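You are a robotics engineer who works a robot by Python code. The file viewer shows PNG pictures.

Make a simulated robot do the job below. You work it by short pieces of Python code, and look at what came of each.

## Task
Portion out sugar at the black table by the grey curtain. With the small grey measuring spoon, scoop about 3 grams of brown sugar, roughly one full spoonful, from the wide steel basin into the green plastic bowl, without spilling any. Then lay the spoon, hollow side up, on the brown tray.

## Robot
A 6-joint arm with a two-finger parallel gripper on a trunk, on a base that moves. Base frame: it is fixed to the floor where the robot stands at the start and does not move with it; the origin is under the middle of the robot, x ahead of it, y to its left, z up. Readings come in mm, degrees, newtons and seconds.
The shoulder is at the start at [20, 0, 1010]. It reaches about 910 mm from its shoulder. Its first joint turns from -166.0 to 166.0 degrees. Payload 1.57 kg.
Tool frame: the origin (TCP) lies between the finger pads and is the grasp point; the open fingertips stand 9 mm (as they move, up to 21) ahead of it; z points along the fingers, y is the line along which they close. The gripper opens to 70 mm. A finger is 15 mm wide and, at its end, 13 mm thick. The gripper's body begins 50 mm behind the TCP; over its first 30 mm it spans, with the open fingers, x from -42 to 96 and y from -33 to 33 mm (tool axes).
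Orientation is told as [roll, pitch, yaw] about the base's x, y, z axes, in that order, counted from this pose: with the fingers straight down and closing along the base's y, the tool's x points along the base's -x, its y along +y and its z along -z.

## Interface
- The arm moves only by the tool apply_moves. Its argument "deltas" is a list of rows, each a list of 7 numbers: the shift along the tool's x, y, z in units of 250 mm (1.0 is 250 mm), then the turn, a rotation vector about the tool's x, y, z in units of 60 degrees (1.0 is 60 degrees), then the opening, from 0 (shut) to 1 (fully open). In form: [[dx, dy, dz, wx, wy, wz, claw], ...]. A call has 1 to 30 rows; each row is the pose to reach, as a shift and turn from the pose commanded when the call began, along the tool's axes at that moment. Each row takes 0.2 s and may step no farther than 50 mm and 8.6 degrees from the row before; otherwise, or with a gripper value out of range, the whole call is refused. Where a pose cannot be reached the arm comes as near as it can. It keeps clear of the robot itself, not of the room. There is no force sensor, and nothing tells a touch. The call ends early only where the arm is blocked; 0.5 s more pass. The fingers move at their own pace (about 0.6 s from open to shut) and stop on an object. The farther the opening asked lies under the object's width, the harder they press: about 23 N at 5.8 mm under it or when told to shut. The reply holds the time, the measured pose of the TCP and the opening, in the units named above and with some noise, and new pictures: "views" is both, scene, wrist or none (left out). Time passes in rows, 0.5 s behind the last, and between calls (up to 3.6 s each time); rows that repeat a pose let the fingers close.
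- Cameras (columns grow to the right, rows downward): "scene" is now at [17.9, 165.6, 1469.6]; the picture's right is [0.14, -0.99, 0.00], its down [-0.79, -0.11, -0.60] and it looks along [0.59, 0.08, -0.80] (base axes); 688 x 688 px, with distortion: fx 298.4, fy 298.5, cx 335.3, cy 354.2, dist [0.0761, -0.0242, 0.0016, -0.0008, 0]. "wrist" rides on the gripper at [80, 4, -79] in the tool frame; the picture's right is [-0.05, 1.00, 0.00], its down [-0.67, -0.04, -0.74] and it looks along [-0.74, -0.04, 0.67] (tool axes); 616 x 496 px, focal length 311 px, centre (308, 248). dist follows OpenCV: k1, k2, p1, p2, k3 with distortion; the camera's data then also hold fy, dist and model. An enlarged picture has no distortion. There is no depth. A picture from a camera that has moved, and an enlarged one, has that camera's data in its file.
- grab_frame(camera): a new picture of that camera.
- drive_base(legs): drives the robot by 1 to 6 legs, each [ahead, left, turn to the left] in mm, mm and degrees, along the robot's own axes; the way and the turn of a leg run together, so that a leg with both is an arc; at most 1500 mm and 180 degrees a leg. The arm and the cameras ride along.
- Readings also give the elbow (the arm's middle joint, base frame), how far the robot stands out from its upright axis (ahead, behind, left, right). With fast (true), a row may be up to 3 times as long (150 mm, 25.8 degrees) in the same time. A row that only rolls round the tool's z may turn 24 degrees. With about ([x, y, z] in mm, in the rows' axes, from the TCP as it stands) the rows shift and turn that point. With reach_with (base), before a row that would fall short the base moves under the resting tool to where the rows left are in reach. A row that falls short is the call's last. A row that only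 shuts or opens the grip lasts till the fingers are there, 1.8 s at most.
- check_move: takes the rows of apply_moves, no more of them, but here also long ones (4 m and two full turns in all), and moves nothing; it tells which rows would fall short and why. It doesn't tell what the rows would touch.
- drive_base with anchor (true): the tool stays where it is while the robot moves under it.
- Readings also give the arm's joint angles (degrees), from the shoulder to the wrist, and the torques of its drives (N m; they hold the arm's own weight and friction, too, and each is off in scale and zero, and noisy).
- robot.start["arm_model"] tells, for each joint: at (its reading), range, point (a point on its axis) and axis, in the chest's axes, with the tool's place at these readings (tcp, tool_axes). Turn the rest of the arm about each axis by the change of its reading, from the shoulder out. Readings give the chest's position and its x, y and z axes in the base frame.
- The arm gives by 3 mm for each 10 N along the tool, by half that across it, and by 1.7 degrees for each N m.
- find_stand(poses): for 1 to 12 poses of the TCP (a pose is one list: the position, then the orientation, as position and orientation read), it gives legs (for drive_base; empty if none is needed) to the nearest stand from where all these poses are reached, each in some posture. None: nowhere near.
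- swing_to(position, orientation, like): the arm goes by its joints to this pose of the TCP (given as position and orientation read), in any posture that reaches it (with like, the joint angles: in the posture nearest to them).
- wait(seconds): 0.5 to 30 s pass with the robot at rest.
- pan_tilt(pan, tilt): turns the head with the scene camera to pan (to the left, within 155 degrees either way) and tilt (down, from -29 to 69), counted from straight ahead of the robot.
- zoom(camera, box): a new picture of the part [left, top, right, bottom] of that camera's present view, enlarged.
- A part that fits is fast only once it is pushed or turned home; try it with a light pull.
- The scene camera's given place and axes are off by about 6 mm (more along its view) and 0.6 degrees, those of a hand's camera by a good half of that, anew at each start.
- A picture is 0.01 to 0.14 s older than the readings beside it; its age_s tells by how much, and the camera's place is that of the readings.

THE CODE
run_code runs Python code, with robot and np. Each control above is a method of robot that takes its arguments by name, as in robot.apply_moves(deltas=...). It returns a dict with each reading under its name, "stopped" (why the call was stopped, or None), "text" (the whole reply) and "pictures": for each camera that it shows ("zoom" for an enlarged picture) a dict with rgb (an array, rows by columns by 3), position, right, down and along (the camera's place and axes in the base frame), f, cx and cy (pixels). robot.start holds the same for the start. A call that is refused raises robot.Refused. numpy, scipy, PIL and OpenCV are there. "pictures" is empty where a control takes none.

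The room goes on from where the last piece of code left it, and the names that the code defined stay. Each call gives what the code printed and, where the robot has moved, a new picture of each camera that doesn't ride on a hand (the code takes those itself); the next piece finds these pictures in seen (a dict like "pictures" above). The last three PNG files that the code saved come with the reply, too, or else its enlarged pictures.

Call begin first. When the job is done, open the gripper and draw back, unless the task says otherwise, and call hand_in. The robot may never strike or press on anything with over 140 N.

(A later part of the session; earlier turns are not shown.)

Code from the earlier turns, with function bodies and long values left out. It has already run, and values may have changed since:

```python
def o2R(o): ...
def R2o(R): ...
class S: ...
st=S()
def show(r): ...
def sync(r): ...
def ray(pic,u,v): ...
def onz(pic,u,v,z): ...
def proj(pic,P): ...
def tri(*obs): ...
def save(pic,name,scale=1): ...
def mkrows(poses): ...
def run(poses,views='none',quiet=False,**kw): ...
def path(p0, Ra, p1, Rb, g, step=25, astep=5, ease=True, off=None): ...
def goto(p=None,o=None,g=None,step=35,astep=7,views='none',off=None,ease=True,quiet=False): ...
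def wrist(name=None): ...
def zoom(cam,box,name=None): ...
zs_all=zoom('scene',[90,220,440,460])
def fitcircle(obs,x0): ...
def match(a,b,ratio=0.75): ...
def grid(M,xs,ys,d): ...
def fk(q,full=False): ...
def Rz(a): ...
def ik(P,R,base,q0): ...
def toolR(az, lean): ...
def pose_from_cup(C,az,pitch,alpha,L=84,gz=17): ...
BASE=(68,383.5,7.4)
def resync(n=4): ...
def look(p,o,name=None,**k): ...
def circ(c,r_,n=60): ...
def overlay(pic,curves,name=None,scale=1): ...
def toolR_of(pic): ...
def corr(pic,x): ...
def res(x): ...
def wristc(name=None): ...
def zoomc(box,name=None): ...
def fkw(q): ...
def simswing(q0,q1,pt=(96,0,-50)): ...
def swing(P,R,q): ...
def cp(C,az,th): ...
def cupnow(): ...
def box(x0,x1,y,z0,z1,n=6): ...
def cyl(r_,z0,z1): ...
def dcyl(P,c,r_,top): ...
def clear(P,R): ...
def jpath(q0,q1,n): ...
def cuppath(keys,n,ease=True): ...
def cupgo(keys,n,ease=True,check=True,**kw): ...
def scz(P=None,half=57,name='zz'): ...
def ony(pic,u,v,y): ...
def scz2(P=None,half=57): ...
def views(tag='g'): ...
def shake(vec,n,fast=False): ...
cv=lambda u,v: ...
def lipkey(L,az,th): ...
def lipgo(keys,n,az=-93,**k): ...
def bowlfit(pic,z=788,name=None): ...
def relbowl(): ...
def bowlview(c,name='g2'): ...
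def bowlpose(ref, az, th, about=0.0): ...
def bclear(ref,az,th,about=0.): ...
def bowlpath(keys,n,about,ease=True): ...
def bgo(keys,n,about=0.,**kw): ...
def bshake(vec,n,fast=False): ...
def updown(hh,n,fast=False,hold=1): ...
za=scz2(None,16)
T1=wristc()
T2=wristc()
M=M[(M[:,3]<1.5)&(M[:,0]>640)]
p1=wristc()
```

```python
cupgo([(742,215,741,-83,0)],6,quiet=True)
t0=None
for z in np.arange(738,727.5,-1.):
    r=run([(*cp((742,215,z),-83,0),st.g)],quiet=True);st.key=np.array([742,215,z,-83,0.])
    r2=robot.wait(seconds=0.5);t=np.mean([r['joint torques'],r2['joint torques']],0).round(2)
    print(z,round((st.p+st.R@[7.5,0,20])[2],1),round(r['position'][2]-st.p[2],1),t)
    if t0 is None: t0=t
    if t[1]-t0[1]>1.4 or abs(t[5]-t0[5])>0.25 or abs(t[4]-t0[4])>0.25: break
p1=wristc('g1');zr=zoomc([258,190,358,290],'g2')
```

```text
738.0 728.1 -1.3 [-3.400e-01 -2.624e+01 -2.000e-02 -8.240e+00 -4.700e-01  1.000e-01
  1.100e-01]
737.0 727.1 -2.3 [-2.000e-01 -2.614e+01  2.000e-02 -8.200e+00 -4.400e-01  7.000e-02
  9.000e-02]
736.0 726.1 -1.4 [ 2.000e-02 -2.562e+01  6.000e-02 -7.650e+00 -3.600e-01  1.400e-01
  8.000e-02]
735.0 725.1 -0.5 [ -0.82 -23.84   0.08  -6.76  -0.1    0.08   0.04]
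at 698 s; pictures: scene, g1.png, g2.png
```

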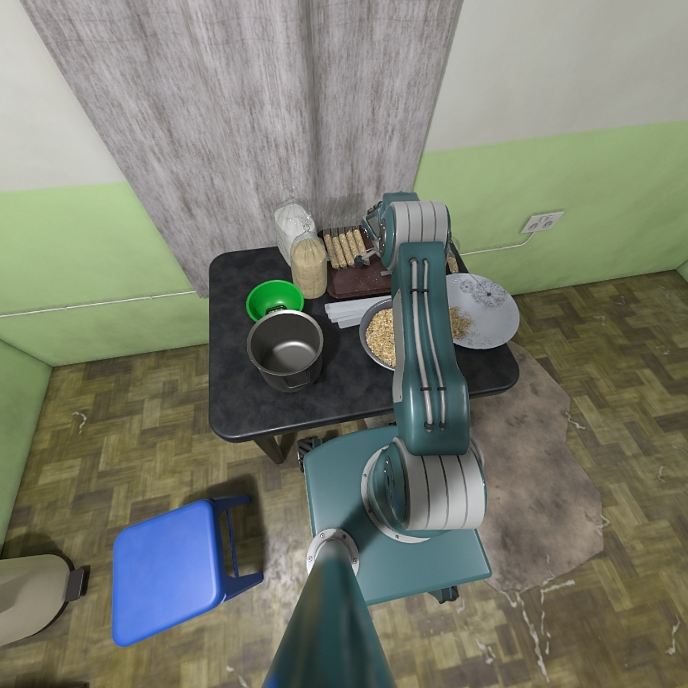

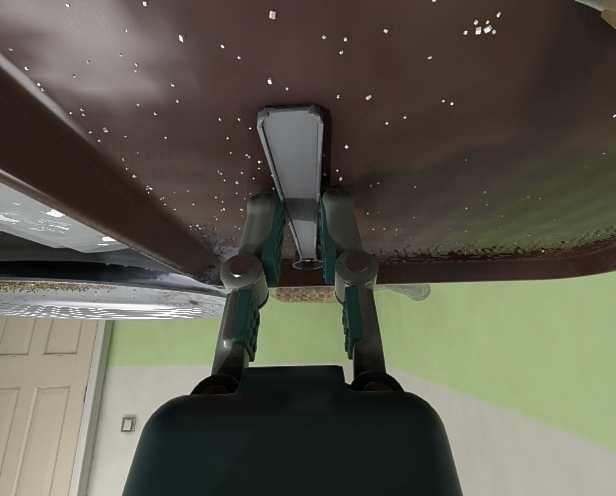

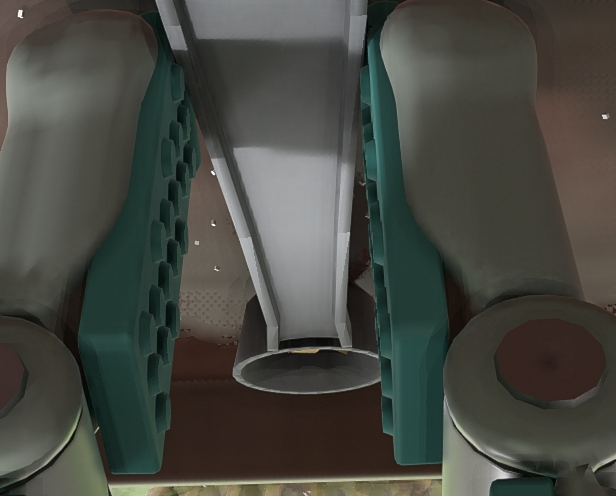

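```python
run([(*cp((742,215,736.6),-83,0),st.g)],quiet=True)
run([(st.p,st.R,0.27)],quiet=True);run([(st.p,st.R,0.45)],quiet=True)
goto(st.p+[0,0,25],step=6,quiet=True)
goto(st.p+[0,0,70],step=15,quiet=True)
r=goto([725,300,880],toolR(-83,0),g=1.0,step=15,astep=4)
p1=wristc('g1');uv=proj(p1,[738,260,728])[0];zr=zoomc([uv[0]-100,max(0,uv[1]-100),uv[0]+100,uv[1]+70],'g2')
```

```text
t 710.1 pos [724.8, 299.0, 879.5] ori [0.1, 0.2, -82.9] w 69.4 stopped None
  q [15.3, 51.9, 0.0, 65.5, 0.1, 62.5, 75.0] tau [-0.39, -25.19, -0.01, -8.96, 0.11, -0.06, 0.03]
at 710 s; pictures: scene, g1.png, g2.png
```

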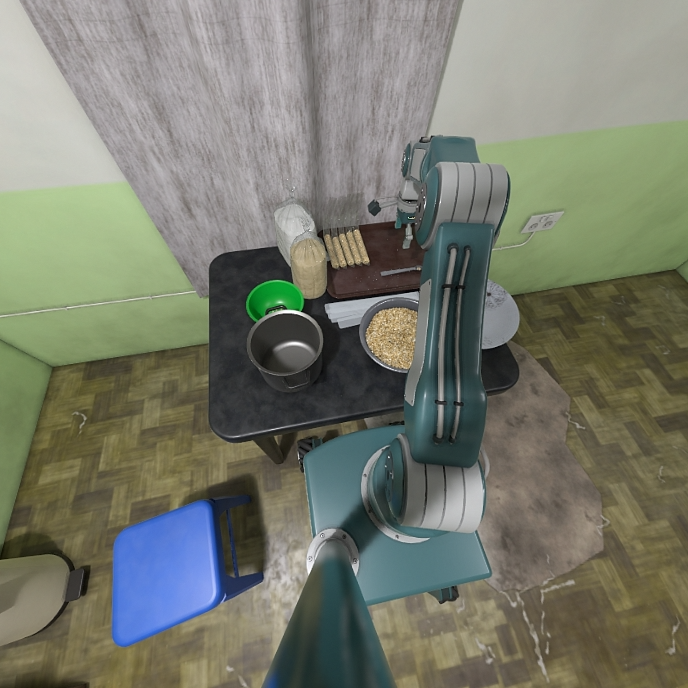

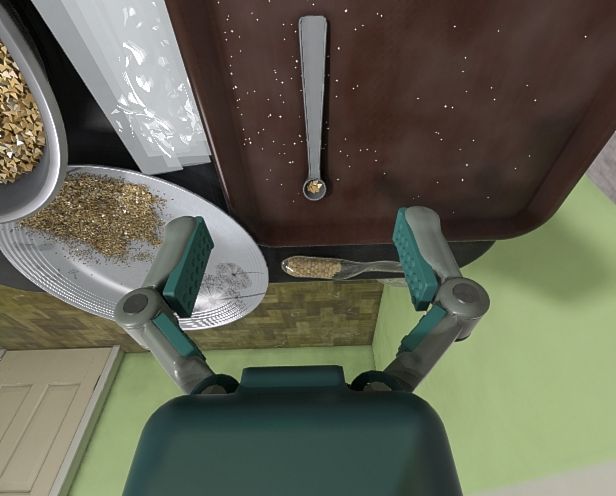

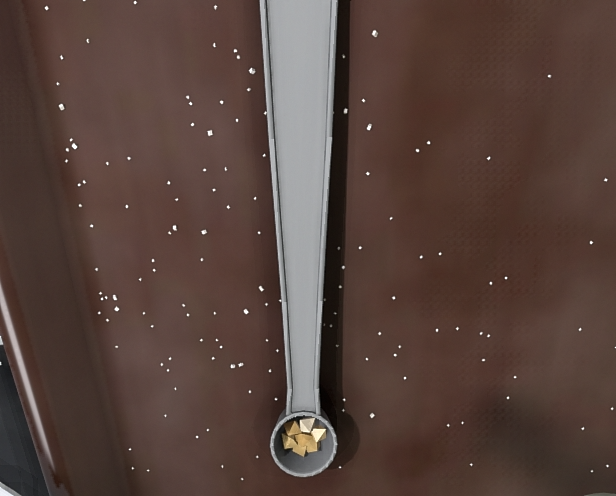

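```python
goto([560,330,980],[0,10,-30],quiet=True)
goto([520,520,990],[0,22,0],quiet=True);f1=wristc()
goto([560,650,990],[0,25,0],quiet=True);f2=wristc();print(bowlfit(f2))
uv=proj(f2,[580,662,724])[0];zb=zoomc([uv[0]-60,uv[1]-48,uv[0]+60,uv[1]+48])
goto([450,400,1020],[0,15,0],quiet=True);f3=wristc()
r=goto([330,130,1050],[0,0,-20])
save(np.vstack([np.hstack([f1['rgb'],f2['rgb']]),np.hstack([f3['rgb'],zb['rgb']])]),'g1')
zoom('scene',[200,180,530,450],'g2')
```

```text
(array([578.4, 660.8,  80.8]), 0.16, 59)
t 724.5 pos [329.9, 129.4, 1050.3] ori [-0.1, 0.2, -20.0] w 69.4 stopped None
  q [53.9, -2.8, 0.0, 120.3, -0.2, 62.6, -26.4] tau [-0.75, -9.42, 0.01, -9.04, -0.1, -0.02, 0.11]
at 725 s; pictures: scene, g1.png, g2.png
```

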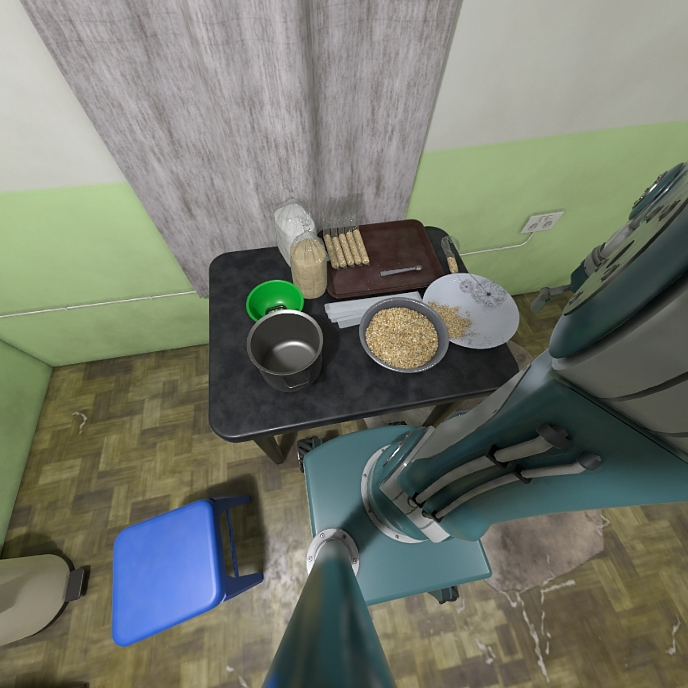

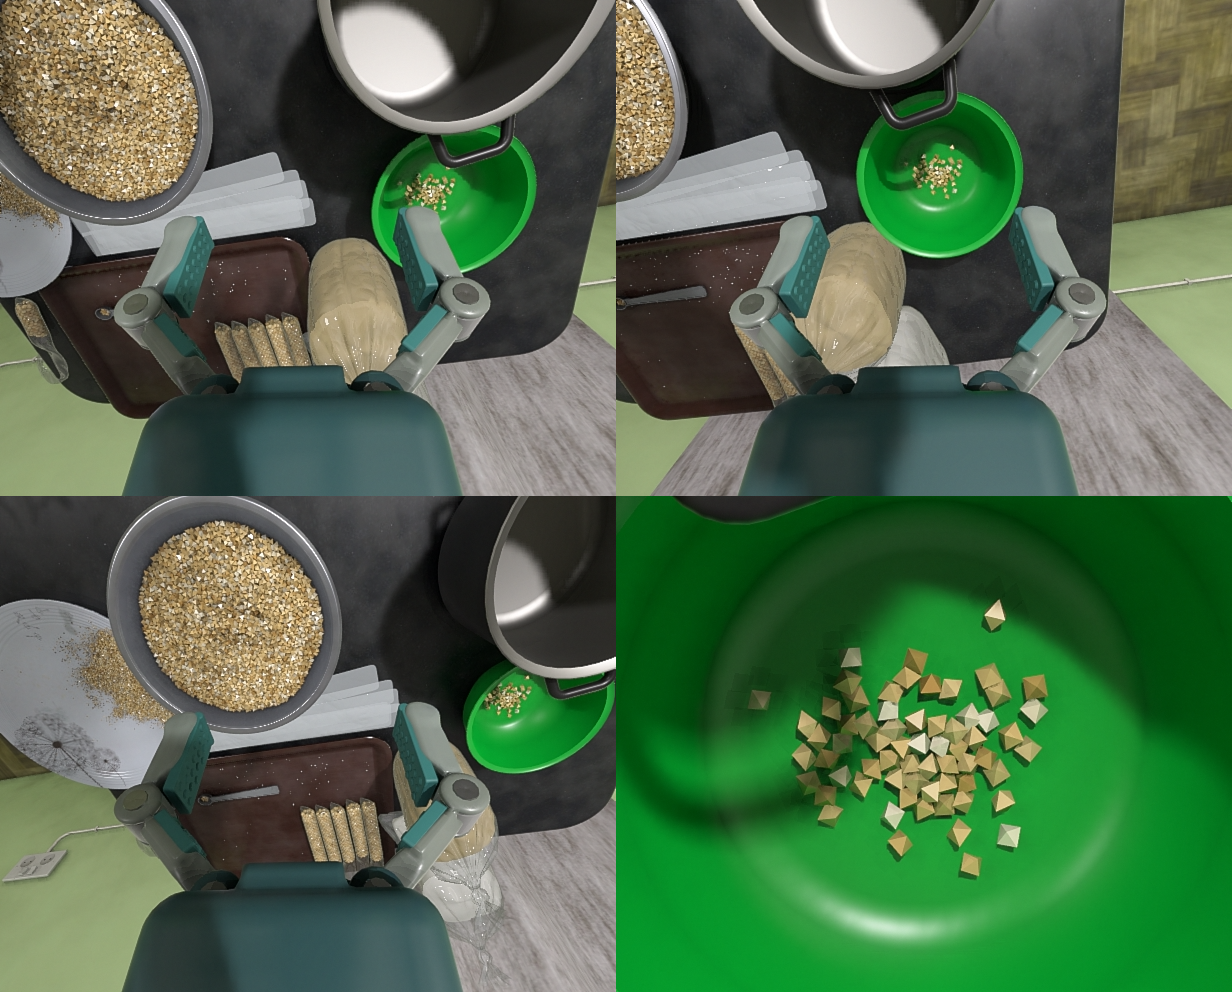

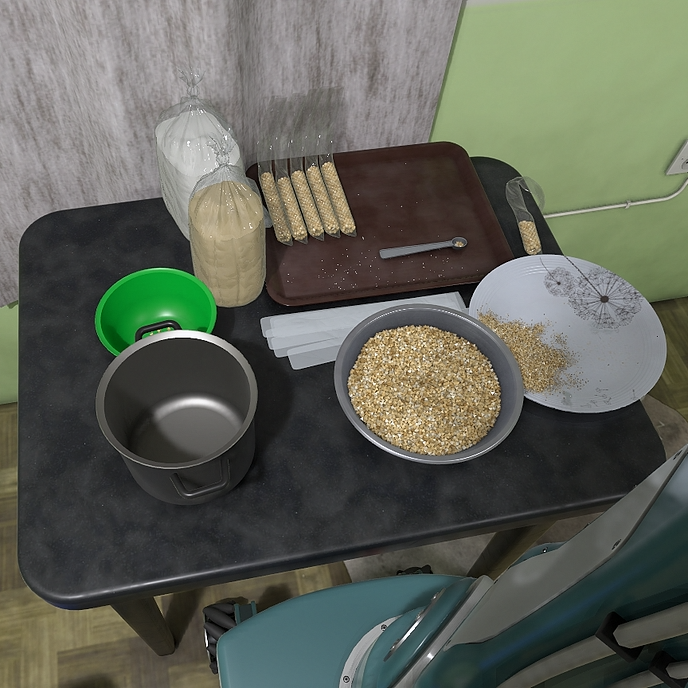

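Request:
hand_in()

```text
Handed in.
```

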